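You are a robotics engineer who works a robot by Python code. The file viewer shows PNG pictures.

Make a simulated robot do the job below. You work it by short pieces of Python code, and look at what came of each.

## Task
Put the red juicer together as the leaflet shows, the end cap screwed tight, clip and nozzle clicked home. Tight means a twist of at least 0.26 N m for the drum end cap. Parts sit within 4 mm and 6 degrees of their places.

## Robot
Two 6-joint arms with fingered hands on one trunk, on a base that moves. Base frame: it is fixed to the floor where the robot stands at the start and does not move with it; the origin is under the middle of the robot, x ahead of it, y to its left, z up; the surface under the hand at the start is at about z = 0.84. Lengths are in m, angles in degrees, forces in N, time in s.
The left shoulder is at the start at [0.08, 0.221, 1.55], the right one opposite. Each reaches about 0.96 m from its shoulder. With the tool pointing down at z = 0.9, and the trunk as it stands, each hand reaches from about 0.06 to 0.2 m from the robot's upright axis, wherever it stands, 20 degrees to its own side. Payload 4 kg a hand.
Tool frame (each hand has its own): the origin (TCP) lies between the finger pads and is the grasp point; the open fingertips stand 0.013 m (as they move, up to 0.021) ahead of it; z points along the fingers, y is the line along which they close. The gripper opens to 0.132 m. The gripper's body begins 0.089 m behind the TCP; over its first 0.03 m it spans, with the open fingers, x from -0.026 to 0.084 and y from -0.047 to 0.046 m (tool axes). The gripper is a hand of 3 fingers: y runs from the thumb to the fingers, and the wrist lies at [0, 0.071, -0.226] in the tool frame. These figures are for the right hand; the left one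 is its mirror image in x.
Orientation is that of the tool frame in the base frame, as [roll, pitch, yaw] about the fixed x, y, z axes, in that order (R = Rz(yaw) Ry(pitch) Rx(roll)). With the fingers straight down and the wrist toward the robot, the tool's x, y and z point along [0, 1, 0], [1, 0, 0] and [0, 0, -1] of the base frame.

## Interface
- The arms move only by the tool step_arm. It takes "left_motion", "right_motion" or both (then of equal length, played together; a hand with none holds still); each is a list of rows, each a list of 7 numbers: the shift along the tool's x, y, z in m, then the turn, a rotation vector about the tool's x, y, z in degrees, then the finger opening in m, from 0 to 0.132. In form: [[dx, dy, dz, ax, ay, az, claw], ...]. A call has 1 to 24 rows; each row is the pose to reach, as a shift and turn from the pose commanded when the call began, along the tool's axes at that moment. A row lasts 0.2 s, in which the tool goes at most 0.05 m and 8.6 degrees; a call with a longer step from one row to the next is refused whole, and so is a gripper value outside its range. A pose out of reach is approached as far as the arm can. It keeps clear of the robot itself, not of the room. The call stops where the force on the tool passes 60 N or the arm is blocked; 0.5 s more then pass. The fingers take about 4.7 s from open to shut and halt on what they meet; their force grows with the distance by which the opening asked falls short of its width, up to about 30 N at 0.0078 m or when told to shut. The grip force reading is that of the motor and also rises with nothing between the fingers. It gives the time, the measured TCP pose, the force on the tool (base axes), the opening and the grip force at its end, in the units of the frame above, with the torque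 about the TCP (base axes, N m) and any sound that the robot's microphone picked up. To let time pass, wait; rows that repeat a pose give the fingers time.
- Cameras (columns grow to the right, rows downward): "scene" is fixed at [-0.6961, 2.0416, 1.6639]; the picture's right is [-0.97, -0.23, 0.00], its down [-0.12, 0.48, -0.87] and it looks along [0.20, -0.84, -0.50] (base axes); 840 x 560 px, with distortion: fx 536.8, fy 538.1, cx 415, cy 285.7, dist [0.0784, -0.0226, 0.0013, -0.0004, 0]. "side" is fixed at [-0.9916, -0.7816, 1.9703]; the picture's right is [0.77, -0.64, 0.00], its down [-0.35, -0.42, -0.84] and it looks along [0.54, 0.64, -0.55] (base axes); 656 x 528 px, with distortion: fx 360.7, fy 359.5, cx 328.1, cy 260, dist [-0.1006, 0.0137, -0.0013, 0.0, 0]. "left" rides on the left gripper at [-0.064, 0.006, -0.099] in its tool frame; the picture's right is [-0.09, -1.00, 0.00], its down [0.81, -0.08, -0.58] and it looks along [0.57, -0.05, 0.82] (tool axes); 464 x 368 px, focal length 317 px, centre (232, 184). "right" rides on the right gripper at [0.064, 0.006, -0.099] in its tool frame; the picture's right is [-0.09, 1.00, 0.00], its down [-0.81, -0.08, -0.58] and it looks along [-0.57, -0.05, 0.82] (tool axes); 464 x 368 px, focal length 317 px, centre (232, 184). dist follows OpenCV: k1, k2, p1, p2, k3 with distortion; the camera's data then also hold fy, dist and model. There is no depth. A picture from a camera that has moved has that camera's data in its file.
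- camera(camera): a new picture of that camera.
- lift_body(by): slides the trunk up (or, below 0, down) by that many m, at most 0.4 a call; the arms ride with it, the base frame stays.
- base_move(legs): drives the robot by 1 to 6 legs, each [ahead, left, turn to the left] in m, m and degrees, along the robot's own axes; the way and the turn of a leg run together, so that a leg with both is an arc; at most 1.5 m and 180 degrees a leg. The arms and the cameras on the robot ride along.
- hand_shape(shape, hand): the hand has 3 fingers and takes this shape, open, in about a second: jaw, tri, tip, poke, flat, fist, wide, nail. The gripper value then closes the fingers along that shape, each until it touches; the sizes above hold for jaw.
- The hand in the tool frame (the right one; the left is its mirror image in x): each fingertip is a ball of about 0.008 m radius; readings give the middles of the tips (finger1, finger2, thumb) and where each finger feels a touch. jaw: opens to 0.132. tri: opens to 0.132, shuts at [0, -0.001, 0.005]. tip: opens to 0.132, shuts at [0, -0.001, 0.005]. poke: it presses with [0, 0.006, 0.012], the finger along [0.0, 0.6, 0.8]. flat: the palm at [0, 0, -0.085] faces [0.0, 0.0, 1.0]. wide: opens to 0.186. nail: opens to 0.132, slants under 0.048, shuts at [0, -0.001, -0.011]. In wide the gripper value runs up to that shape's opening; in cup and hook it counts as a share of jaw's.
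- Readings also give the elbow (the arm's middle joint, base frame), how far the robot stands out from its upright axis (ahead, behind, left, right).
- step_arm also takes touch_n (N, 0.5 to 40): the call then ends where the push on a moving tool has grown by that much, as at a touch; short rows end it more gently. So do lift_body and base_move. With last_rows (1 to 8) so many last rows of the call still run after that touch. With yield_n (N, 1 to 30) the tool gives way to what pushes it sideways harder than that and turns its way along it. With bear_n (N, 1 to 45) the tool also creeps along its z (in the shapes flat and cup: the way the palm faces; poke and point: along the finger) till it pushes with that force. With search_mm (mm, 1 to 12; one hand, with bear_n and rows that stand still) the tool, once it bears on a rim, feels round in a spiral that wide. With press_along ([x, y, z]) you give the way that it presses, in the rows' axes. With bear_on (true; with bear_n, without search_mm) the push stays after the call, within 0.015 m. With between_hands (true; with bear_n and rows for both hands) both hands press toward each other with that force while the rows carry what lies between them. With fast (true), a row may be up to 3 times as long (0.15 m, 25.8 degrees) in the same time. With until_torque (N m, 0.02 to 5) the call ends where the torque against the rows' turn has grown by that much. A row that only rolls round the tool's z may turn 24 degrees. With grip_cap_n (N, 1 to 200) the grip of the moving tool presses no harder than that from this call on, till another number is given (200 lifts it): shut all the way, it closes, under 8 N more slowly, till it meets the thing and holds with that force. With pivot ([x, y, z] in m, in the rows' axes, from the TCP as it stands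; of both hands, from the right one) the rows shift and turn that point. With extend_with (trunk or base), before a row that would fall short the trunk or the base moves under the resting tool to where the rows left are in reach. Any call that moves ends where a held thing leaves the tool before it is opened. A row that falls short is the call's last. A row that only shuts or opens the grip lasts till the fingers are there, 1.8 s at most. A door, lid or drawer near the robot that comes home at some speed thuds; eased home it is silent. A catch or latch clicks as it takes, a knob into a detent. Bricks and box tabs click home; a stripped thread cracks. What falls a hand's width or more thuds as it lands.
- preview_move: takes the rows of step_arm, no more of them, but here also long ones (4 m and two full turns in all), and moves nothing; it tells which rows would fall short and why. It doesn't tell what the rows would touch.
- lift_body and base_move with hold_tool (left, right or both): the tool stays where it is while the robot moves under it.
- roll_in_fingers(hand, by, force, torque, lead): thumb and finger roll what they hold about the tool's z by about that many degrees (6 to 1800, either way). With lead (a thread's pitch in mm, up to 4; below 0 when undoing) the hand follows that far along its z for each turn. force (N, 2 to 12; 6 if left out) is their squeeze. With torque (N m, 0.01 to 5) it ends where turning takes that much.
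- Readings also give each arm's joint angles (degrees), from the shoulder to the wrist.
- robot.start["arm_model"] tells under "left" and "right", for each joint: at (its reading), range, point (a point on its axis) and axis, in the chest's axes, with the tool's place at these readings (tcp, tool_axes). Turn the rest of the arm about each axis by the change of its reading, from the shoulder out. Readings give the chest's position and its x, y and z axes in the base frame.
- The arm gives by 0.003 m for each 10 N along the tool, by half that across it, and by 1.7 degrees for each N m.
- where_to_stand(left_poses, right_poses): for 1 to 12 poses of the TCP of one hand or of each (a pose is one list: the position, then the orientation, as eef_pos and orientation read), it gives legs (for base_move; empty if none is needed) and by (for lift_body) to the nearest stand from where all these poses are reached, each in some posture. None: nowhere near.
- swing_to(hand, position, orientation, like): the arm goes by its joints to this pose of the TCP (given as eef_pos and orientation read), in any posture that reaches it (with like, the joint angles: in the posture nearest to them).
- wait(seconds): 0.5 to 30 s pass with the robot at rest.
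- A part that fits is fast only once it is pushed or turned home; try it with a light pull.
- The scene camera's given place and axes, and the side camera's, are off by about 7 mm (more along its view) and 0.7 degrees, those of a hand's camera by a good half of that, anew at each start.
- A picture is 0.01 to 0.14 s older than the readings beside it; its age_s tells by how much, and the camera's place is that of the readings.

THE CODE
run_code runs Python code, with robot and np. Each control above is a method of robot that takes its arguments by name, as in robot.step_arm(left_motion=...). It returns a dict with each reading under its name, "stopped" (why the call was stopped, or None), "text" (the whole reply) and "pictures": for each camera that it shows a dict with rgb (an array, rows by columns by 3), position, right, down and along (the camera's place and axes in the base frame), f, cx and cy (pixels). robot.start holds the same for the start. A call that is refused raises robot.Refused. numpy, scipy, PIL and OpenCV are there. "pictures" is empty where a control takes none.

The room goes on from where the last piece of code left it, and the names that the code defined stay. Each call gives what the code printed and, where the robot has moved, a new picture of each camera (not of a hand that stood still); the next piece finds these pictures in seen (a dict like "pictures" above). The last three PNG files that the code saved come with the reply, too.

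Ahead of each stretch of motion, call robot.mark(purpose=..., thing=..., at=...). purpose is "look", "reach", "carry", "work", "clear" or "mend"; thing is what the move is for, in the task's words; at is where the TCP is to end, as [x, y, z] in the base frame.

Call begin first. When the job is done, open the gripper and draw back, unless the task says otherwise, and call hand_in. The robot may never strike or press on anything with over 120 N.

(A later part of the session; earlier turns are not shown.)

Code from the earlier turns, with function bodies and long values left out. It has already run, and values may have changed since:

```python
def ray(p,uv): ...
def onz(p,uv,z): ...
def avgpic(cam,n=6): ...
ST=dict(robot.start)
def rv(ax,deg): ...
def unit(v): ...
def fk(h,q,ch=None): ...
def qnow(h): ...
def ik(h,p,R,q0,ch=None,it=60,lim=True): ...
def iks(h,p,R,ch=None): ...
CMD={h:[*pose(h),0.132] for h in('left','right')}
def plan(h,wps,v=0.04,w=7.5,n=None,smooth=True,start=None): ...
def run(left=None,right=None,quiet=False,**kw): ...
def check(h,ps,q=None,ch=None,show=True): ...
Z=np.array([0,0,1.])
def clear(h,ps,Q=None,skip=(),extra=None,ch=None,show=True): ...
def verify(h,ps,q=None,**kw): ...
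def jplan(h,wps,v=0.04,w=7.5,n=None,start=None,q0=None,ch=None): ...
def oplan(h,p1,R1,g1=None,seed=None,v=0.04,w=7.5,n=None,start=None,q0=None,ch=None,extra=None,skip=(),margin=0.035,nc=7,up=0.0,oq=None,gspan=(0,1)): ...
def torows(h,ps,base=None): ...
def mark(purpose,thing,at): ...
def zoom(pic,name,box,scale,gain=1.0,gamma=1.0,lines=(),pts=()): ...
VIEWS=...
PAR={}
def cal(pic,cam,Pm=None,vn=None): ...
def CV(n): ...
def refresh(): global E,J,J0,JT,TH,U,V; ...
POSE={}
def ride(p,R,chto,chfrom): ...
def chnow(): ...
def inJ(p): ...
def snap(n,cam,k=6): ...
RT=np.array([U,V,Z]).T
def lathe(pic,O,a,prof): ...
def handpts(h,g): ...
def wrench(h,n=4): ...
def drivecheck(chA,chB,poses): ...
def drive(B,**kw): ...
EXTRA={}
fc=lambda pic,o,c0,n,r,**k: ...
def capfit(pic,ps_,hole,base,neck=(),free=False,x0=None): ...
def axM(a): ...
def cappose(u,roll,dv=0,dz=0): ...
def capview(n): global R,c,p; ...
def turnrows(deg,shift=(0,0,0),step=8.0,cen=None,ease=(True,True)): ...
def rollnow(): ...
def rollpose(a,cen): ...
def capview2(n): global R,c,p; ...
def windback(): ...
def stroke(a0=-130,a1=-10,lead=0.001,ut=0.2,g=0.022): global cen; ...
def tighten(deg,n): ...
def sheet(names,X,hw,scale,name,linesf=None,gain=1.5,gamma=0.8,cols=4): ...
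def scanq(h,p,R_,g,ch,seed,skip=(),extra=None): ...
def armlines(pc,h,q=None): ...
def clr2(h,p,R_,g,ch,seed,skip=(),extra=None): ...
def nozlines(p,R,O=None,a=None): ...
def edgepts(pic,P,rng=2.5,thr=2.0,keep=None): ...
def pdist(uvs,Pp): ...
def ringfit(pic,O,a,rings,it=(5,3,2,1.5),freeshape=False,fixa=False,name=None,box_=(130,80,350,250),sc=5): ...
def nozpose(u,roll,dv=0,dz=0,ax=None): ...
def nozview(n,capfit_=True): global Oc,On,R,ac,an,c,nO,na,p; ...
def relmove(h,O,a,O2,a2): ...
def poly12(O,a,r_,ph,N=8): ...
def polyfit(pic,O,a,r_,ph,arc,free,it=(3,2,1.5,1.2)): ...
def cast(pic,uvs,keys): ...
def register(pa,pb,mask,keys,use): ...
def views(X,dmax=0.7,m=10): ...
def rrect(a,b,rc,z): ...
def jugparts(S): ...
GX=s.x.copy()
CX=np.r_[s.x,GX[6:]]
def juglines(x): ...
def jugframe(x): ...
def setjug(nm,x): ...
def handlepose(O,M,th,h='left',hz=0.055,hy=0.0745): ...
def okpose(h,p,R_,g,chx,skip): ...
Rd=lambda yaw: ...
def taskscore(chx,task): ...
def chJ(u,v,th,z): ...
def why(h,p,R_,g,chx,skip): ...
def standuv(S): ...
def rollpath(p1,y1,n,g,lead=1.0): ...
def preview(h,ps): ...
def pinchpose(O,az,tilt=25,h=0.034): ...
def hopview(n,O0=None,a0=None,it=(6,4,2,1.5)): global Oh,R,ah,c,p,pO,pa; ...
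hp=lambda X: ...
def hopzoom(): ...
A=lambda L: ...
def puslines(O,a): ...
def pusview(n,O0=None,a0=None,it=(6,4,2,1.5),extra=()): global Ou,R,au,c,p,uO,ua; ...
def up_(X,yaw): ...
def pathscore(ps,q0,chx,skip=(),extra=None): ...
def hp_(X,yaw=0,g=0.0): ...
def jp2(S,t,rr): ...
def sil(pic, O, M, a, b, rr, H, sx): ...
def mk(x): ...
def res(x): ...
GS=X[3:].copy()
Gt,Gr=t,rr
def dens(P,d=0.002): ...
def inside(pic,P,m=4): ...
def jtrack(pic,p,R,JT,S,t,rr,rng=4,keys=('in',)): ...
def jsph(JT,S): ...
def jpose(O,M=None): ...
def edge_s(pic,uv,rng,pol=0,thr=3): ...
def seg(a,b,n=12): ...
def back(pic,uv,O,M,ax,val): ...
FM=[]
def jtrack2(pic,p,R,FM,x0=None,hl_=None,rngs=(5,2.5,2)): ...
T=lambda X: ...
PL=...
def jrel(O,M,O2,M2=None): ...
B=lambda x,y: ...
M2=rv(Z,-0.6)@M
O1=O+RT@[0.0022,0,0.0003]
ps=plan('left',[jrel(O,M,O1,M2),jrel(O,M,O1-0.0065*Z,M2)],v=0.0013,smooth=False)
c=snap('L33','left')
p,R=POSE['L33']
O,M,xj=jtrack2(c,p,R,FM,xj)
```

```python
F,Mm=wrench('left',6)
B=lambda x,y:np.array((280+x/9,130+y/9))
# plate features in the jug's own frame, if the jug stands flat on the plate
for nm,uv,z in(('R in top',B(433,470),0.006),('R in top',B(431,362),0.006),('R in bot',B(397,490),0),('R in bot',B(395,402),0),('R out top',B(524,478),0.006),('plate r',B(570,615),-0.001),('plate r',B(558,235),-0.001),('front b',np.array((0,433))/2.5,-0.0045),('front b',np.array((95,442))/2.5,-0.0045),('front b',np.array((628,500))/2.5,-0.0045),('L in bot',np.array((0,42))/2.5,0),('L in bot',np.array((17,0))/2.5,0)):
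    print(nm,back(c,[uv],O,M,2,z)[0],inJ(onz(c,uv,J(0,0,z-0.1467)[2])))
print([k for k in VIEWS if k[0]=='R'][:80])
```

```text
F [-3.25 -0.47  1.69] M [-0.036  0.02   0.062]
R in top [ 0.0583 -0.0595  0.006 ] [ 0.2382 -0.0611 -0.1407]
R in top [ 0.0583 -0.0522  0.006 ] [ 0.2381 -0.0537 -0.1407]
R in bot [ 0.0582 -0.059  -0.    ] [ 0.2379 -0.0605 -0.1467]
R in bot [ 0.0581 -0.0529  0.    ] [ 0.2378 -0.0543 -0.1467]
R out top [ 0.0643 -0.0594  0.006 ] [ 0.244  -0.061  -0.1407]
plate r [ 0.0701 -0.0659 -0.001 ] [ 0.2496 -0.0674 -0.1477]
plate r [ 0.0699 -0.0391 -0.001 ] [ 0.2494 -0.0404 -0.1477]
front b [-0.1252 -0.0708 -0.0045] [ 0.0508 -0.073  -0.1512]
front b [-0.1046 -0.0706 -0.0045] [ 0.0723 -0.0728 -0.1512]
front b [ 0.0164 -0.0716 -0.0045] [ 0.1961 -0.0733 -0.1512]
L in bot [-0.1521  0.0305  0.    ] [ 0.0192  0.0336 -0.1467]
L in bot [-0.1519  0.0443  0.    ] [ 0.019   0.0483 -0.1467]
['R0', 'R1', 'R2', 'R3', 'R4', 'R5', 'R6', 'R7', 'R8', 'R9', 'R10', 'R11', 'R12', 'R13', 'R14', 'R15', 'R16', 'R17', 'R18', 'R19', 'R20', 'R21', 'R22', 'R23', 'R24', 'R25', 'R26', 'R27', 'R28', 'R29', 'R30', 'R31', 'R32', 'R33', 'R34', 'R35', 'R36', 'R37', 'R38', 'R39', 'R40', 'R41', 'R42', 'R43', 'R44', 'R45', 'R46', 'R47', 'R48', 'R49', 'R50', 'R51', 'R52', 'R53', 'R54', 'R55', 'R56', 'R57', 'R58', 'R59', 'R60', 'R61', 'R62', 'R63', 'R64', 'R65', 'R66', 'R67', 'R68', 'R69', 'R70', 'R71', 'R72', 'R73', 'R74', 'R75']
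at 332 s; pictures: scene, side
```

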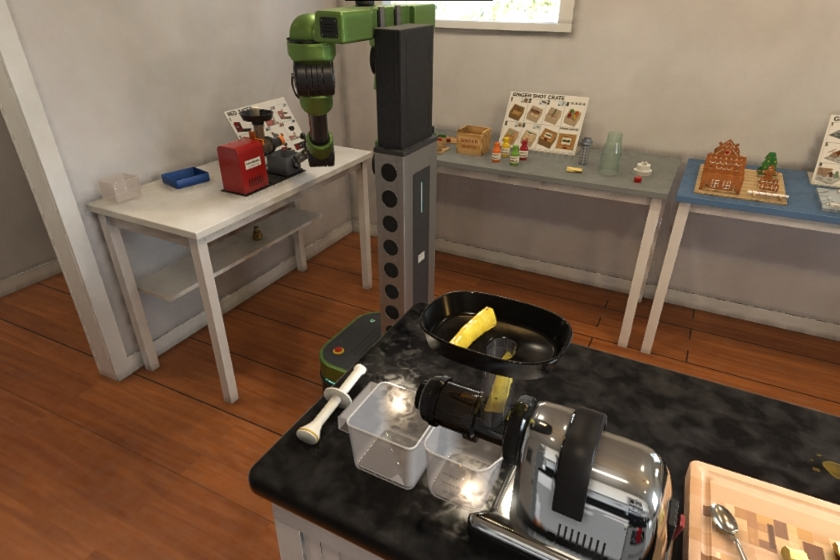

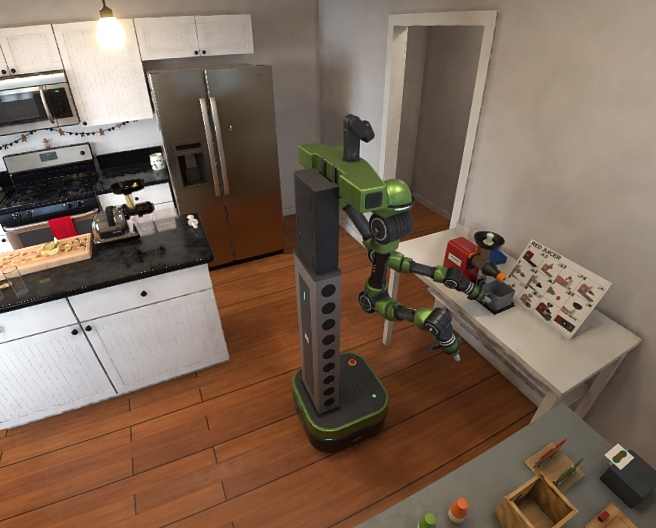

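```python
cn=np.array([0.05,-0.052,0]);M2=RT@rv(Z,0.1)
O2=O+M@cn-M2@cn+RT@[-0.0015,0,0]
print(inJ(O2))
ps=plan('left',[jrel(O,M,O2,M2)],n=4,smooth=False)
r=run(left=ps+[ps[-1]]*2)
c=snap('L34','left');p,R=POSE['L34'];print(inJ(p),inJ(CMD['left'][0]))
O,M,xj=jtrack2(c,p,R,FM,xj)
print(RT.T@ST['left_mean force'],RT.T@ST['left_moment'])
zoom(c,'a.png',(0,0,464,368),2.5,1.3,0.7,lines=[O+v@M.T for v in jp2(GS,Gt,Gr).values()]+PL)
zoom(c,'b.png',(280,130,400,220),9,1.5,0.6)
```

```text
[ 0.1779 -0.0018 -0.146 ]
left pJ [ 0.1801 -0.0797 -0.0881] F [ 0.6 -0.7  2.2] M [0.01 0.03 0.01] w 0.0112 gf 30.0 q [-49.  31.  59. -11. -28. 129.]
  t 333.7 stopped None {'left_touch': [[-0.0113, 0.0061, 0.0032], [0.0121, 0.0055, 0.0047], [-0.0001, -0.0075, 0.0027]]}
[ 0.1803 -0.0802 -0.0893] [ 0.1769 -0.08   -0.09  ]
shift [-0.4 -0.8 -0.6] rot [-2.38  0.44  0.57] n [24, 12, 12, 12, 6, 6, 6, 7, 6] rms 0.5
jug [ 0.1792 -0.0018 -0.1444] tilt J [0.4  1.63 0.83]
[ 0.6287 -0.6861  2.25  ] [0.012 0.034 0.01 ]
at 334 s; pictures: scene, side, a.png, b.png
```

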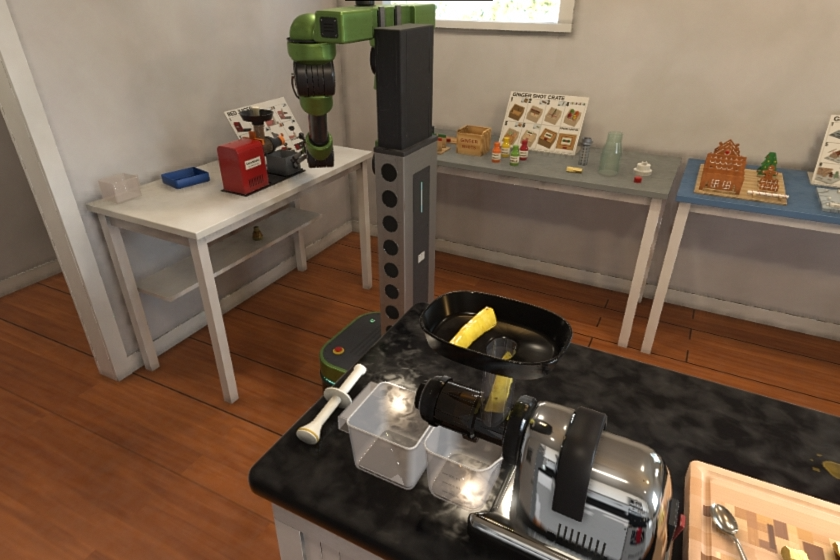

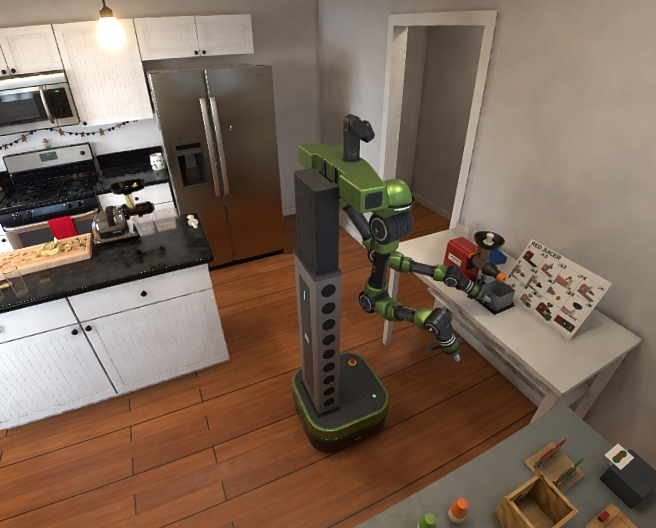

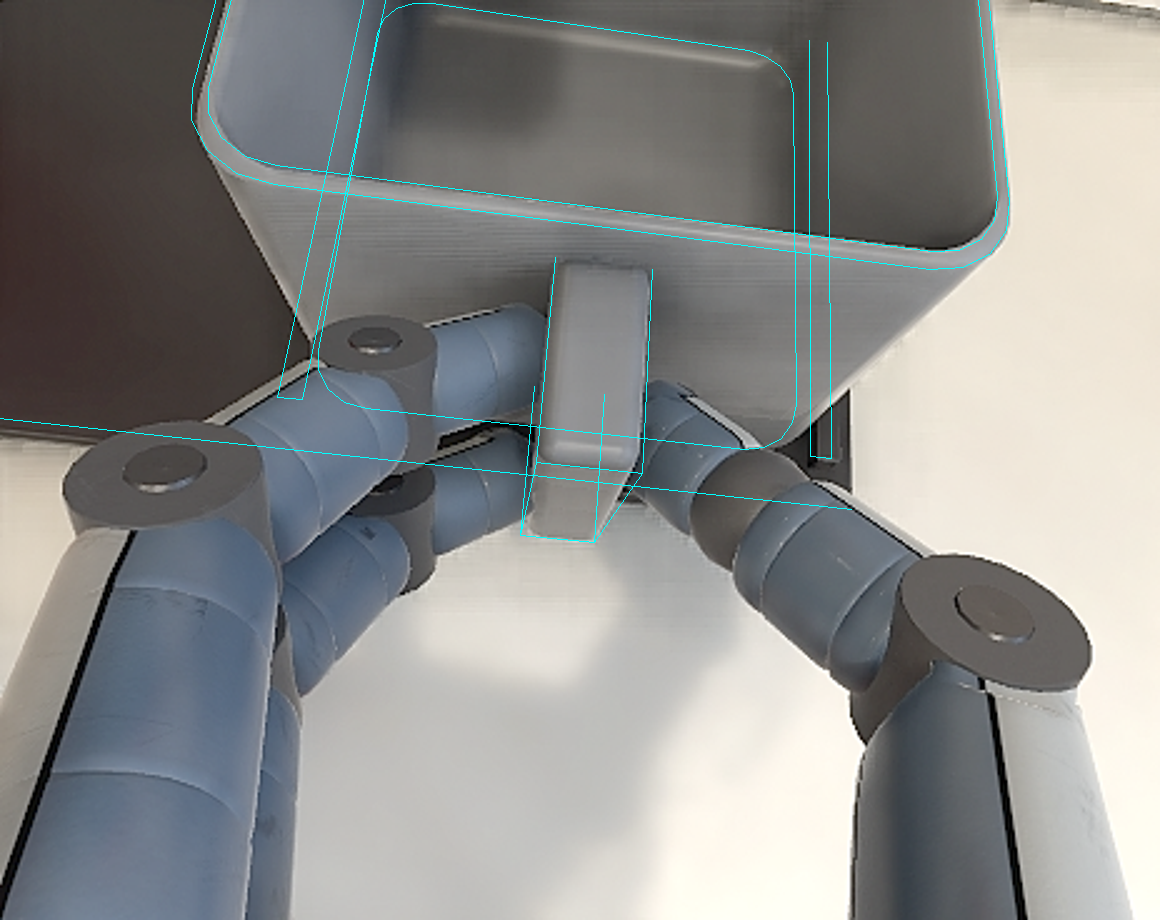

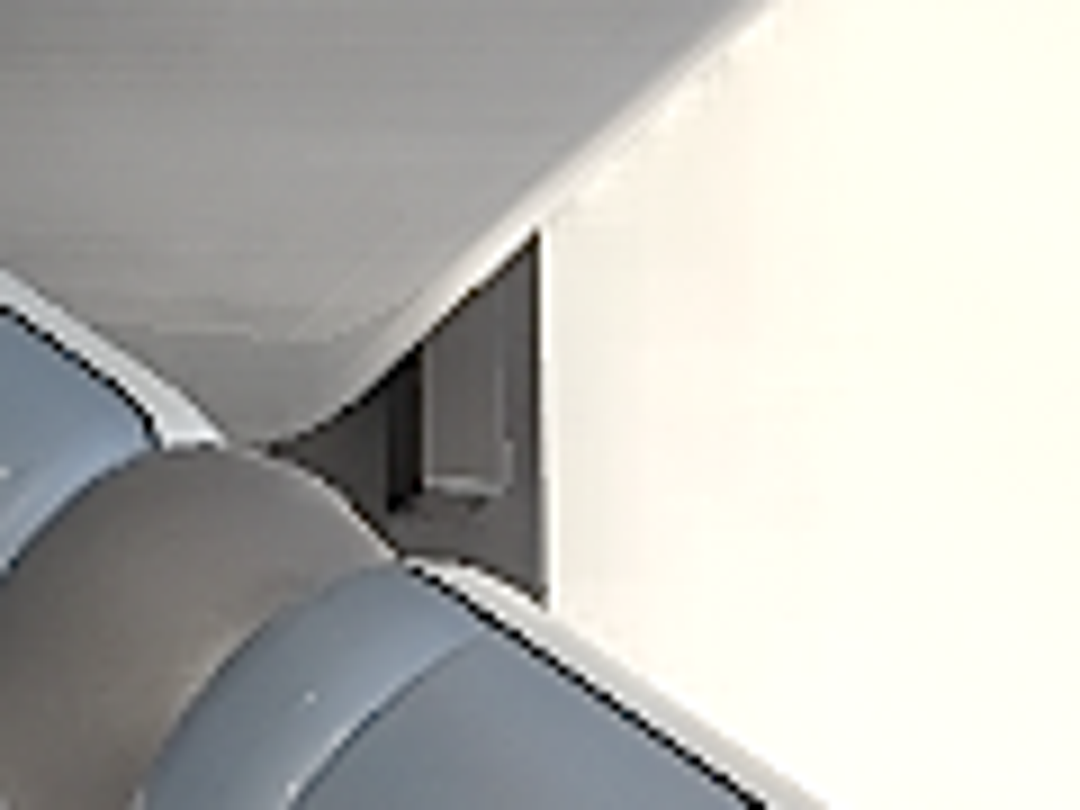

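```python
def linefit(E):
    m=E.mean(0);u_=np.linalg.svd(E-m)[2][0];return m,u_
def nrm(pic,E):
    m,u_=linefit(E);n=np.cross(ray(pic,m-30*u_)[1],ray(pic,m+30*u_)[1]);return unit(n),np.std((E-m)@[u_[1],-u_[0]])
for nm,l,r_ in(('L34',((226,185),(306,337)),((965,280),(858,383))),('L33',((224,185),(303,330)),((965,277),(860,383))),('L31',((228,182),(308,328)),((965,280),(862,392))),('L28',((226,190),(300,315)),((965,282),(810,425)))):
    cc=CV(nm);n1,s1=nrm(cc,edge_s(cc,seg(*l,30),3));n2,s2=nrm(cc,edge_s(cc,seg(*r_,30),3));d=unit(np.cross(n1,n2));d=RT.T@d*np.sign(d[2]);print(nm,'up axis leans u,v',np.degrees(d[:2]).round(2),round(s1,2),round(s2,2))
print(PAR['r_left'],PAR['t_left'],PAR['r_right'])
cr=cal(avgpic('right'),'right');zoom(cr,'a.png',(0,0,464,368),2)
s=cal(avgpic('side',16),'side');zoom(s,'b.png',(450,255,530,325),12,1.4,0.7)
s=cal(avgpic('scene',16),'scene');zoom(s,'c.png',(240,125,320,195),12,1.4,0.7)
```

```text
L34 up axis leans u,v [ 0.54 -0.8 ] 0.12 0.22
L33 up axis leans u,v [ 0.59 -1.61] 0.1 0.16
L31 up axis leans u,v [-0.13 -1.18] 0.09 0.22
L28 up axis leans u,v [-1.02 -2.54] 0.51 0.61
[-0.0009  0.0023 -0.0056] [ 0.0008 -0.0003 -0.0062] [ 0.0073  0.0016 -0.0014]
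at 334 s; pictures: a.png, b.png, c.png
```

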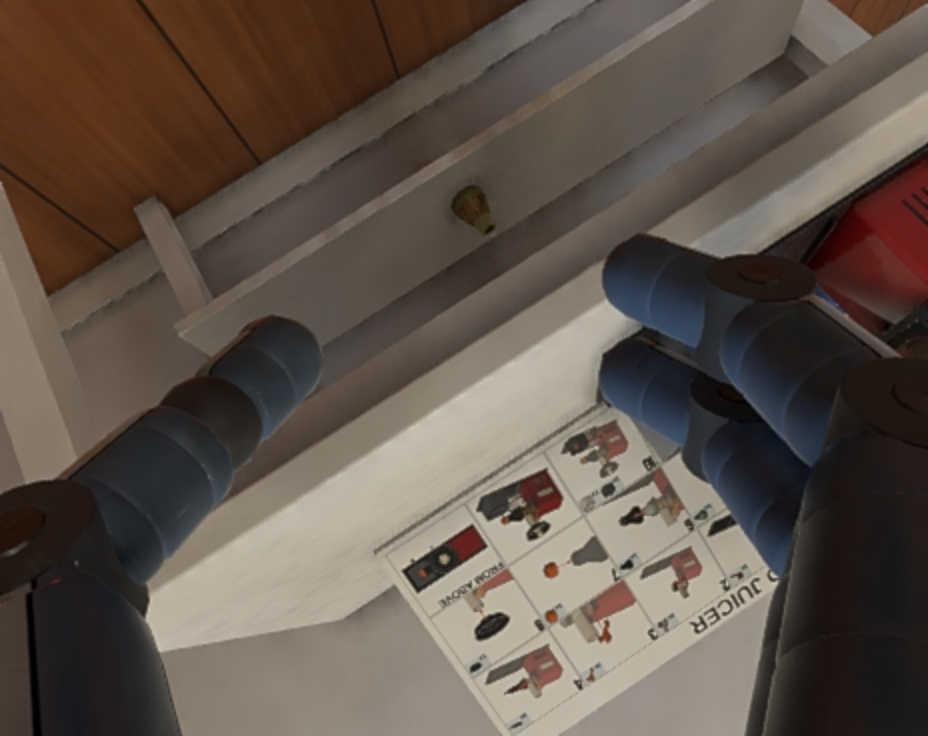

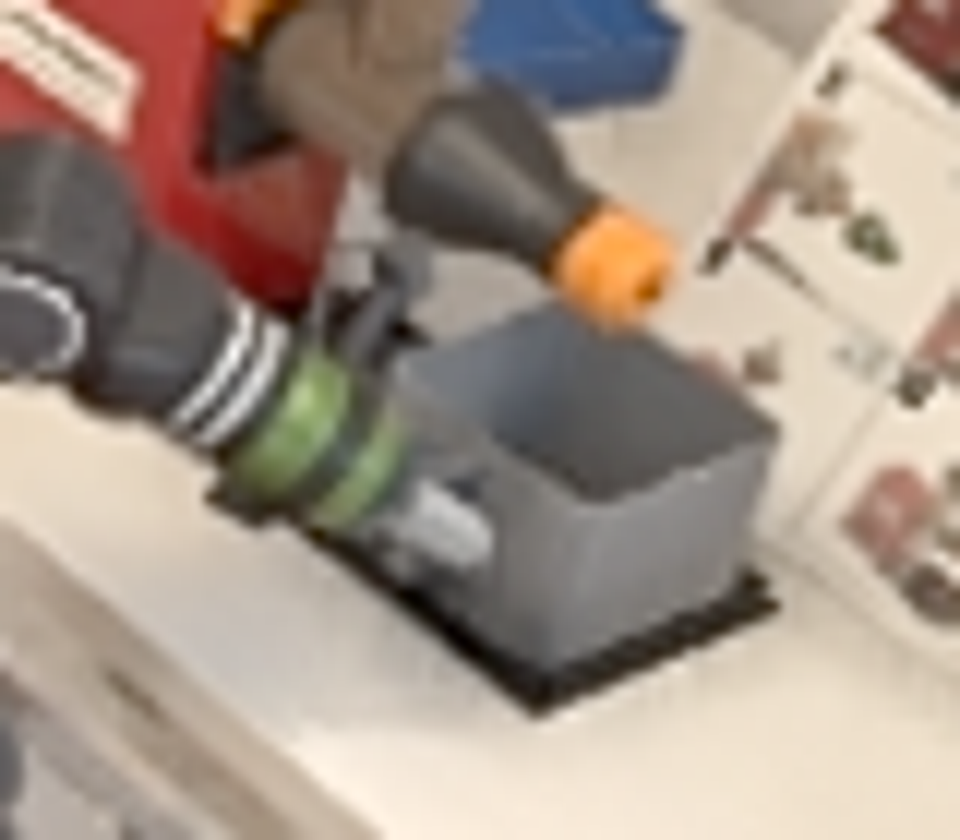

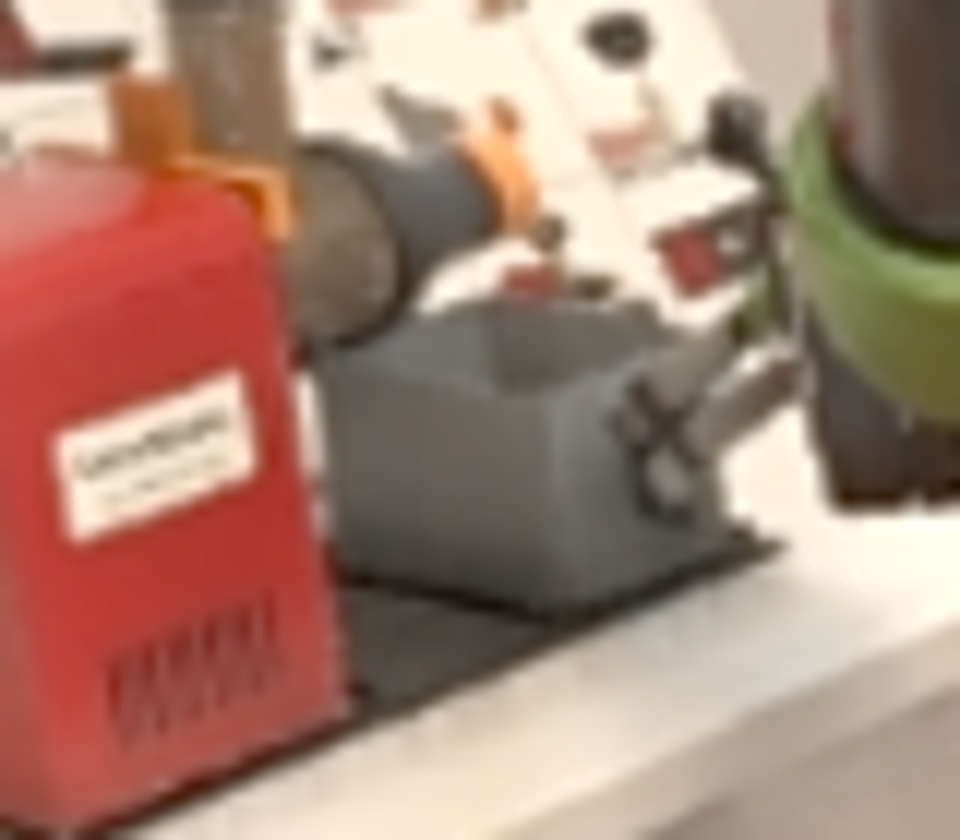

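```python
p0,R0,g=CMD['left'];EXTRA['left']=None
GX2=GX.copy(); GX2[:3]=[0.1805,0,0]; setjug('jug',GX2)
tg=p0-0.085*R0[:,2]
ps=[(p0,R0,0.022)]+plan('left',[(tg,R0,0.036)],v=0.022,start=(p0,R0,0.022))
Q=verify('left',ps)
mark('clear','grey jug',tg)
r=run(left=ps)
c=snap('L35','left');p,R=POSE['L35'];print(inJ(p),inJ(CMD['left'][0]))
zoom(c,'a.png',(0,0,464,368),2.5,1.3,0.7)
zoom(c,'b.png',(110,0,350,130),5,1.5,0.6)
```

```text
rows 7 maxerr 0.0000 at 3 qmin [-55.  24.  58. -15. -41. 128.] qmax [-49.  31.  78. -10. -27. 133.] end [-55.  24.  78. -15. -41. 133.] maxstep 5.0
clear {'table': (0.043, 0, 'fing'), 'jug': (0.003, 0, 'fing'), 'jughandle': (0.002, 0, 'fing'), 'capd': (0.046, 0, 'fing')}
left pJ [ 0.1796 -0.1457 -0.0389] F [ 0.1  0.4 -0.2] M [ 0.01 -0.02  0.  ] w 0.0365 gf 0.0 q [-55.  23.  79. -15. -41. 134.]
  t 337.4 stopped None {}
[ 0.1782 -0.1472 -0.039 ] [ 0.1782 -0.1475 -0.0383]
at 337 s; pictures: scene, left, side, a.png, b.png
```

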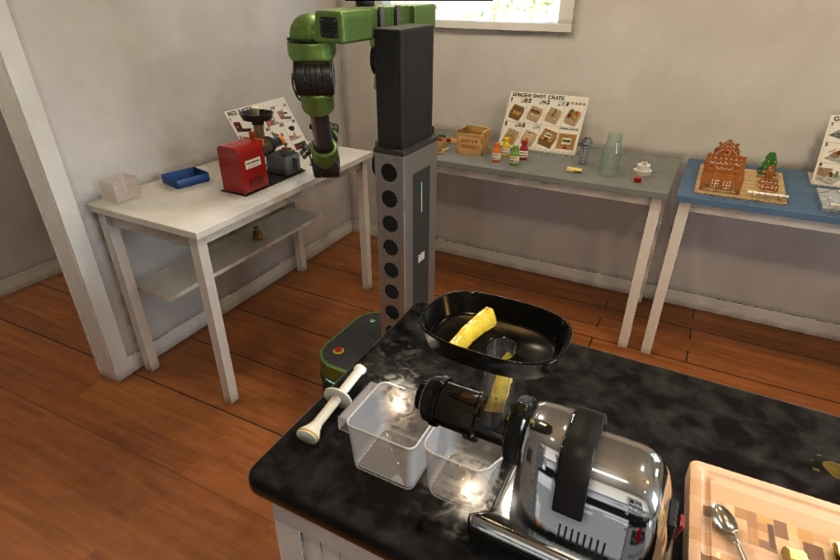

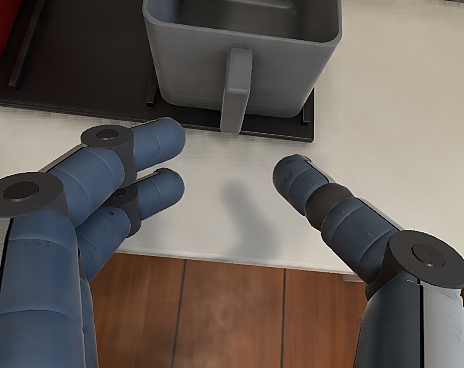

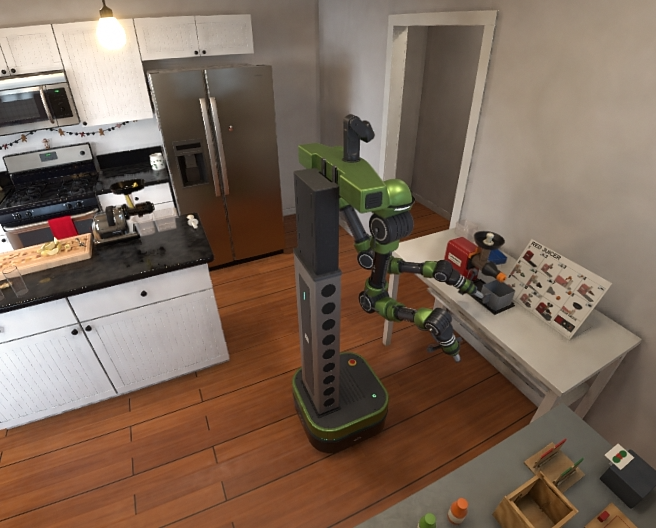

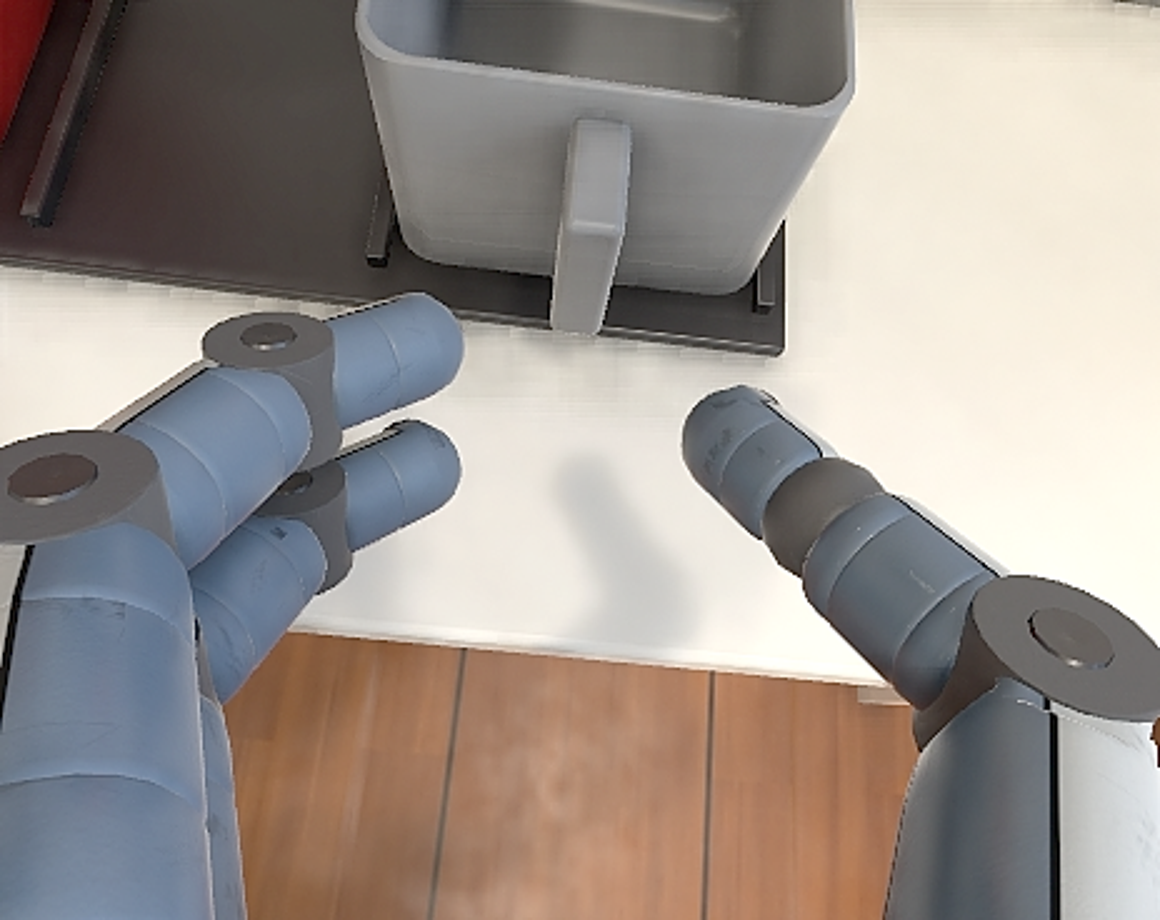

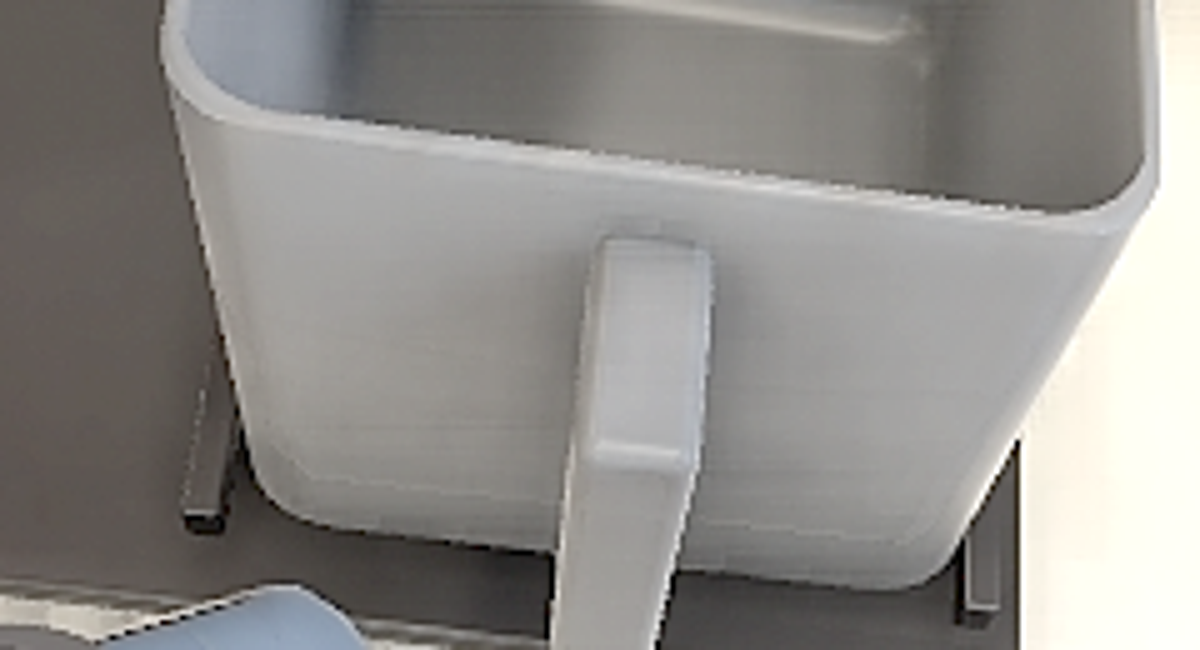

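```python
B=lambda x,y:np.array((110+x/5,y/5))
for nm,uv,z in(('M in bot',B(226,533),-0.1467),('M out bot',B(186,530),-0.1467),('M in top',B(219,514),-0.1407),('M out top',B(181,511),-0.1407),('R in bot',B(955,622),-0.1467),('R in top',B(965,611),-0.1407),('R out top',B(1002,612),-0.1407),('L in bot',np.array((50,226))/2.5,-0.1467),('L in bot',np.array((128,0))/2.5,-0.1467),
   ('jug b',B(340,526),-0.1457),('jug b',B(545,551),-0.1457),('jug b',B(870,589),-0.1457),('front',np.array((0,264))/2.5,-0.151),('front',np.array((775,355))/2.5,-0.151),('rim l',B(161,40),-0.0642),('rim r',B(1160,150),-0.0642),('rim in',B(400,121),-0.0632),('rim in',B(1000,205),-0.0632)):
    print(nm,inJ(onz(c,uv,J(0,0,z)[2])))
n1,s1=nrm(c,edge_s(c,seg((362,60),(396,210),30),3));n2,s2=nrm(c,edge_s(c,seg((838,125),(790,210),30),3));d=unit(np.cross(n1,n2));d=RT.T@d*np.sign(d[2]);print(np.degrees(d[:2]).round(2),s1,s2)
```

```text
M in bot [ 0.121  -0.0607 -0.1467]
M out bot [ 0.1148 -0.0611 -0.1467]
M in top [ 0.1208 -0.061  -0.1407]
M out top [ 0.1151 -0.0613 -0.1407]
R in bot [ 0.2379 -0.0608 -0.1467]
R in top [ 0.2377 -0.0621 -0.1407]
R out top [ 0.2436 -0.0615 -0.1407]
L in bot [ 0.018  -0.0609 -0.1467]
L in bot [ 0.0188  0.0287 -0.1467]
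jug b [ 0.1385 -0.0576 -0.1457]
jug b [ 0.171  -0.0576 -0.1457]
jug b [ 0.2235 -0.0573 -0.1457]
front [ 0.0044 -0.0735 -0.151 ]
front [ 0.2468 -0.0733 -0.151 ]
rim l [ 0.1236 -0.048  -0.0642]
rim r [ 0.2368 -0.0439 -0.0642]
rim in [ 0.1509 -0.0554 -0.0632]
rim in [ 0.2178 -0.0557 -0.0632]
[ 0.47 -1.04] 0.12069169550512049 0.10932100434284026
at 337 s; pictures: none, as the robot has not moved
```

```python
Oc,Mc=jugframe(CX);pC,RC=handlepose(Oc,Mc,38,hy=0.0765)
S2=(-0.21,-0.385,-21.9);chA=chnow();print(inJ(chA[0]),chA[0]);ch2=chJ(*S2,chA[0][2])
pre=pC-0.06*RC[:,2]
for nm,pp in(('grasp',pC),('pre',pre),('pre up',pre+0.05*Z)):
    print(nm,inJ(pp),[q.round(0) for q in iks('left',pp,RC,ch2)])
qp=ik('left',pre,RC,[-21,46,37,118,69,23],ch2)[0]
pa,Ra=ride(pre,RC,chA,ch2);print('at current stand',inJ(pa))
drivecheck(chA,ch2,{'left':(pa,Ra,0.036,qp),'right':(*CMD['right'],qnow('right'))})
q0=qnow('left');Qs=[q0+(qp-q0)*t for t in np.linspace(0,1,21)];pss=[(*fk('left',q,chA)[:2],0.036) for q in Qs]
clear('left',pss,Qs,ch=chA);print(np.array([inJ(x[0]) for x in pss[::2]]).round(3))
ps=oplan('left',pa,Ra,0.036,seed=qp)
print(np.array([inJ(x[0]) for x in ps[::2]]).round(3));print(check('left',ps).round(0))
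```

```text
[-0.11   -0.6998  0.3912] [-0.1136  0.1845  1.3851]
grasp [-0.328   0.3558 -0.0942] [array([ -18.,   44.,   34.,  -64.,  -64., -154.]), array([-18.,  44.,  34., 116.,  64.,  26.])]
pre [-0.2807  0.354  -0.0573] [array([ -22.,   48.,   33.,  -63.,  -69., -155.]), array([-22.,  48.,  34., 117.,  69.,  25.])]
pre up [-0.2807  0.354  -0.0073] [array([ -22.,   45.,   47.,  -60.,  -74., -165.]), array([-22.,  45.,  47., 120.,  74.,  15.])]
at current stand [-0.2584  0.0226 -0.0573]
left drive {'motor': (-0.043, np.float64(0.0), 'body'), 'bracket': (0.026, np.float64(0.0), 'wrist'), 'drum': (0.031, np.float64(0.0), 'wrist'), 'chute': (0.047, np.float64(0.07), 'wrist'), 'clip': (0.017, np.float64(0.07), 'wrist'), 'binhandle': (0.035, np.float64(0.93), 'fing'), 'hopper2': (0.007, np.float64(0.07), 'wrist')}
right drive {}
clear {'motor': (-0.051, 19, 'body'), 'jug': (0.047, 4, 'fing'), 'bracket': (-0.015, 12, 'fing'), 'drum': (-0.007, 9, 'fing'), 'chute': (-0.038, 13, 'body'), 'clip': (-0.029, 14, 'body'), 'jughandle': (0.042, 2, 'fing'), 'capd': (-0.02, 8, 'fing'), 'capn': (-0.008, 7, 'fing'), 'hopper2': (-0.036, 12, 'body'), 'pusher': (-0.019, 12, 'body')}
[[ 0.177 -0.147 -0.035]
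 [ 0.206 -0.116 -0.021]
 [ 0.216 -0.078  0.004]
 [ 0.202 -0.032  0.032]
 [ 0.164  0.019  0.056]
 [ 0.101  0.065  0.066]
 [ 0.023  0.1    0.06 ]
 [-0.062  0.114  0.038]
 [-0.143  0.105  0.006]
 [-0.21   0.072 -0.029]
 [-0.258  0.023 -0.057]]
rows 21 maxerr 0.0001 at 5 qmin [-53.  -2.  32. -12. -38.  14.] qmax [-22.  49. 101. 118.  69. 130.] end [-22.  49.  32. 117.  69.  26.] maxstep 16.0
clear {'motor': (-0.043, 20, 'body'), 'bracket': (0.026, 20, 'wrist'), 'drum': (0.031, 20, 'wrist'), 'chute': (0.049, 20, 'wrist'), 'clip': (0.018, 20, 'wrist'), 'hopper2': (0.009, 20, 'wrist')}
[[ 0.165 -0.143 -0.036]
 [ 0.108 -0.127 -0.029]
 [ 0.044 -0.115 -0.014]
 [-0.014 -0.116  0.011]
 [-0.066 -0.112  0.034]
 [-0.111 -0.097  0.048]
 [-0.149 -0.075  0.047]
 [-0.185 -0.049  0.031]
 [-0.22  -0.022  0.004]
 [-0.25   0.008 -0.03 ]
 [-0.258  0.023 -0.057]]
rows 21 maxerr 0.0001 at 5 qmin [-53.  -2.  32. -12. -38.  14.] qmax [-22.  49. 101. 118.  69. 130.] end [-22.  49.  32. 117.  69.  26.] maxstep 16.0
[[-53.  21.  82. -12. -38. 130.]
 [-50.  16.  87.  -6. -31. 124.]
 [-46.  10.  90.   4. -22. 114.]
 [-43.   6.  92.  15. -14. 103.]
 [-41.   3.  94.  27.  -5.  92.]
 [-40.   1.  95.  39.   2.  80.]
 [-41.  -1.  97.  52.   9.  68.]
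 [-41.  -2.  99.  63.  16.  56.]
 [-41.  -1. 100.  74.  23.  46.]
 [-41.   0. 101.  82.  29.  38.]
 [-40.   2. 101.  89.  35.  31.]
 [-39.   5. 100.  96.  41.  26.]
 [-38.   8.  99. 101.  46.  21.]
 [-36.  12.  96. 106.  51.  18.]
 [-33.  16.  92. 109.  56.  15.]
 [-31.  20.  87. 113.  60.  14.]
 [-28.  24.  81. 115.  64.  14.]
 [-26.  29.  72. 117.  67.  15.]
 [-23.  36.  59. 118.  69.  17.]
 [-22.  43.  44. 118.  69.  22.]
 [-22.  49.  32. 117.  69.  26.]]
at 337 s; pictures: none, as the robot has not moved
```

```python
def dchk(chA,chB,h,p,R,g,q,extra=None,skip=('column',),n=11):
    best_=(9,None)
    for t in np.linspace(0,1,n):
        th=np.degrees((1-t)*np.arctan2(chA[1][1,0],chA[1][0,0])+t*np.arctan2(chB[1][1,0],chB[1][0,0]));ch=((1-t)*chA[0]+t*chB[0],rv(Z,th))
        for k,x in clear(h,[(*ride(p,R,ch,chA),g)],[q],ch=ch,show=False,skip=skip,extra=extra).items():
            if x[0]<best_[0]: best_=(x[0],k,round(float(t),1),x[2])
    return best_
for du in(0,-0.03):
  for dv in(0,-0.05,-0.1):
    for dz in(0.06,0.09,0.12):
      for yaw in(0,-20):
        pp=pre+RT@[du,dv,dz];RR=rv(Z,yaw)@RC;q,e=ik('left',pp,RR,qp,ch2);pa,Ra=ride(pp,RR,chA,ch2)
        b=dchk(chA,ch2,'left',pa,Ra,0.036,q)
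        if b[0]>0.02: print(du,dv,dz,yaw,q.round(0),round(e,4),inJ(pa).round(2),b)
```

```text
0 0 0.09 -20 [-21.  33.  76. 133.  68. -11.] 0.0 [-0.26  0.02  0.03] (0.028, 'motor', 0.0, 'body')
0 0 0.12 -20 [-21.  34.  79. 134.  70. -15.] 0.0 [-0.26  0.02  0.06] (0.049, 'hopper2', 0.2, 'wrist')
0 -0.05 0.09 -20 [-24.  26.  87. 133.  72. -13.] 0.0 [-0.25 -0.03  0.03] (0.027, 'motor', 0.0, 'body')
0 -0.05 0.12 -20 [-24.  27.  90. 134.  75. -16.] 0.0 [-0.25 -0.03  0.06] (0.043, 'motor', 0.7, 'fore')
0 -0.1 0.09 -20 [-27.  20.  97. 131.  77. -14.] 0.0001 [-0.25 -0.08  0.03] (0.027, 'motor', 0.1, 'body')
0 -0.1 0.12 -20 [-27.  21. 100. 132.  80. -17.] 0.0 [-0.25 -0.08  0.06] (0.044, 'motor', 0.7, 'fore')
-0.03 0 0.09 0 [-20.  42.  59. 123.  77.   6.] 0.0 [-0.29  0.02  0.03] (0.03, 'hopper2', 0.1, 'wrist')
-0.03 0 0.09 -20 [-19.  30.  80. 135.  67. -15.] 0.0 [-0.29  0.02  0.03] (0.037, 'motor', 0.0, 'body')
-0.03 0 0.12 0 [-20.  43.  63. 124.  79.   2.] 0.0001 [-0.29  0.02  0.06] (0.042, 'hopper2', 0.1, 'wrist')
-0.03 0 0.12 -20 [-19.  32.  83. 136.  70. -18.] 0.0 [-0.29  0.02  0.06] (0.059, 'motor', 0.6, 'fore')
-0.03 -0.05 0.09 0 [-22.  34.  74. 123.  82.   2.] 0.0 [-0.28 -0.03  0.03] (0.031, 'hopper2', 0.2, 'wrist')
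-0.03 -0.05 0.09 -20 [-21.  24.  91. 135.  71. -16.] 0.0 [-0.28 -0.03  0.03] (0.035, 'motor', 0.0, 'body')
-0.03 -0.05 0.12 0 [-22.  35.  77. 123.  85.  -2.] 0.0 [-0.28 -0.03  0.06] (0.043, 'hopper2', 0.2, 'wrist')
-0.03 -0.05 0.12 -20 [-21.  25.  94. 136.  74. -19.] 0.0001 [-0.28 -0.03  0.06] (0.056, 'motor', 0.6, 'fore')
-0.03 -0.1 0.09 0 [-24.  27.  85. 122.  87.  -1.] 0.0 [-0.28 -0.08  0.03] (0.028, 'motor', 0.6, 'fore')
-0.03 -0.1 0.09 -20 [-24.  17. 100. 133.  76. -17.] 0.0 [-0.28 -0.08  0.03] (0.036, 'motor', 0.2, 'body')
-0.03 -0.1 0.12 0 [-24.  29.  88. 123.  89.  -5.] 0.0 [-0.28 -0.08  0.06] (0.041, 'motor', 0.7, 'fore')
-0.03 -0.1 0.12 -20 [-24.  19. 103. 134.  79. -20.] 0.0 [-0.28 -0.08  0.06] (0.056, 'motor', 0.7, 'fore')
at 337 s; pictures: none, as the robot has not moved
```

```python
pp=pre+RT@[-0.025,0,0.115];RR=rv(Z,-20)@RC;qt,e=ik('left',pp,RR,qp,ch2);pa,Ra=ride(pp,RR,chA,ch2)
print(dchk(chA,ch2,'left',pa,Ra,0.036,qt))
ps=oplan('left',pa,Ra,0.036,seed=qt,margin=0.06)
print(np.array([inJ(x[0]) for x in ps[::2]]).round(3));print(check('left',ps).round(0))
rr_=preview('left',ps);print(rr_['text'][:1500])
```

```text
(0.056, 'motor', 0.6, 'fore')
rows 20 maxerr 0.0001 at 1 qmin [-54.  -5.  81. -13. -38. -17.] qmax [-19.  32. 108. 136.  69. 130.] end [-19.  32.  81. 136.  69. -17.] maxstep 15.0
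clear {}
[[ 0.165 -0.146 -0.033]
 [ 0.103 -0.139 -0.01 ]
 [ 0.038 -0.138  0.022]
 [-0.022 -0.138  0.058]
 [-0.08  -0.128  0.088]
 [-0.13  -0.11   0.111]
 [-0.171 -0.082  0.117]
 [-0.206 -0.05   0.104]
 [-0.24  -0.017  0.084]
 [-0.274  0.013  0.063]]
rows 20 maxerr 0.0001 at 1 qmin [-54.  -5.  81. -13. -38. -17.] qmax [-19.  32. 108. 136.  69. 130.] end [-19.  32.  81. 136.  69. -17.] maxstep 15.0
[[-54.  21.  82. -13. -38. 130.]
 [-51.  15.  89.  -8. -33. 123.]
 [-48.   9.  95.  -2. -25. 115.]
 [-45.   4.  99.   7. -17. 105.]
 [-43.  -0. 101.  17. -10.  93.]
 [-41.  -3. 103.  29.  -2.  80.]
 [-41.  -5. 104.  42.   5.  65.]
 [-40.  -5. 105.  55.  11.  51.]
 [-40.  -5. 106.  66.  17.  38.]
 [-40.  -3. 107.  77.  23.  27.]
 [-39.  -1. 108.  86.  29.  18.]
 [-38.   2. 108.  95.  34.   9.]
 [-36.   6. 107. 103.  40.   3.]
 [-34.   9. 106. 110.  46.  -3.]
 [-31.  13. 103. 116.  51.  -7.]
 [-29.  17.  99. 121.  56. -10.]
 [-26.  22.  95. 126.  61. -13.]
 [-23.  26.  90. 131.  65. -15.]
 [-20.  30.  85. 134.  68. -16.]
 [-19.  32.  81. 136.  69. -17.]]
left hand would fall short: row 7, 8, 9, 10, 11, 12, 13, 14 (row 7: the arm can't take that pose from this posture; short by 0.032 m and 6.0 degrees; another posture of the arm reaches the last pose; with extend_with the robot looks for a place from which the rows are in reach)
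left fingertips at the last pose, as now bent (base frame): [[0.611, 0.197, 1.057], [0.603, 0.184, 1.038], [0.652, 0.163, 1.048]]
left hand would fall short: row 7, 8, 9, 10, 11, 12, 13, 14 (row 7: the arm can't take that pose from this posture; short by 0.032 m and 6.0 degrees; another posture of the arm reaches the last pose; with extend_with the robot looks for a place from which the rows are in reach)
left fingertips at the last pose, as now bent (base frame): [[0.611, 0.197, 1.057], [0.603, 0.184, 1.038], [0.652, 0.163, 1.048]]
at 337 s; pictures: scene, side
```

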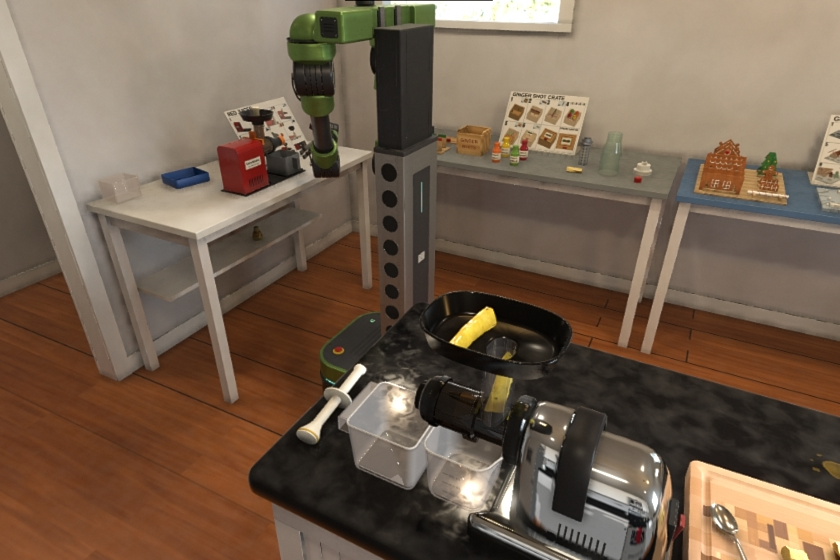

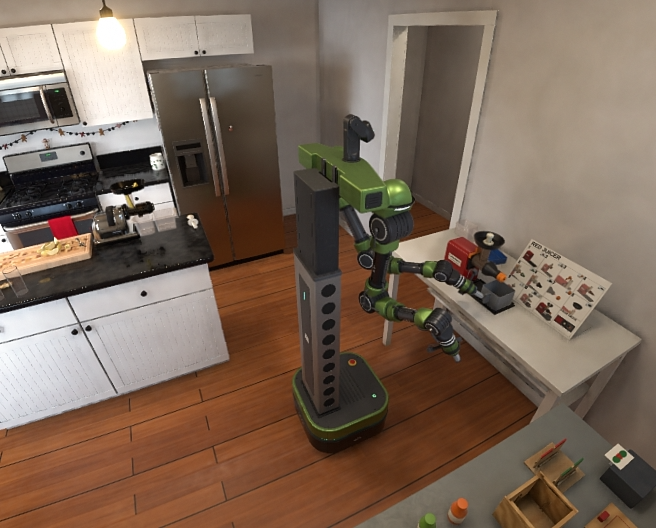

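```python
Qp=check('left',ps,show=False)
for i,j in((3,8),(3,12),(4,19),(3,19),(4,15)):
    Qs=[Qp[i]+(Qp[j]-Qp[i])*t for t in np.linspace(0,1,21)];pss=[(*fk('left',q,chA)[:2],0.036) for q in Qs]
    rs=clear('left',pss,Qs,ch=chA,show=False);print(i,j,sorted([(v[0],k) for k,v in rs.items()])[:3])
for mids in ([[-46,2,100,0,-14,100],[-43,-4,106,10,16,85],[-39,-1,108,75,32,25]],[[-46,2,100,15,-16,90],[-43,-4,106,22,14,76],[-39,-1,108,80,32,22]]):
    p2=jplan('left',[(None,None,0.036,m) for m in mids]+[(pa,Ra,0.036,qt)])
    Q=verify('left',p2);t=robot.preview_move(left_motion=torows('left',p2[:24]))['text'];print(t[:260])
```

```text
3 8 [(0.052, 'hopper2'), (0.054, 'motor'), (0.068, 'bracket')]
3 12 [(0.015, 'hopper2'), (0.05, 'motor'), (0.06, 'bracket')]
4 19 [(-0.011, 'hopper2'), (0.015, 'motor'), (0.03, 'bracket')]
3 19 [(-0.022, 'hopper2'), (0.015, 'pusher'), (0.021, 'motor')]
4 15 [(0.008, 'hopper2'), (0.032, 'motor'), (0.047, 'bracket')]
rows 23 maxerr 0.0001 at 6 qmin [-54.  -4.  81. -13. -38. -17.] qmax [-19.  32. 108. 136.  69. 129.] end [-19.  32.  81. 136.  69. -17.] maxstep 15.0
clear {'motor': (0.027, 19, 'body')}
left hand would fall short: row 7, 8, 9, 10, 11, 12, 13, 14, 15, 16, 17, 18 (row 7: the arm can't take that pose from this posture; short by 0.007 m and 2.0 degrees; another posture of the arm reaches the last pose; with extend_with the robot looks for a place
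rows 23 maxerr 0.0001 at 6 qmin [-54.  -4.  81. -11. -39. -17.] qmax [-19.  32. 108. 136.  69. 127.] end [-19.  32.  81. 136.  69. -17.] maxstep 15.0
clear {'motor': (0.025, 19, 'body')}
left hand would fall short: row 8 (row 8: the arm can't take that pose from this posture; short by 0.027 m and 6.0 degrees; another posture of the arm reaches the last pose; with extend_with the robot looks for a place from which the rows are in reach)
left fi
at 337 s; pictures: scene, side
```

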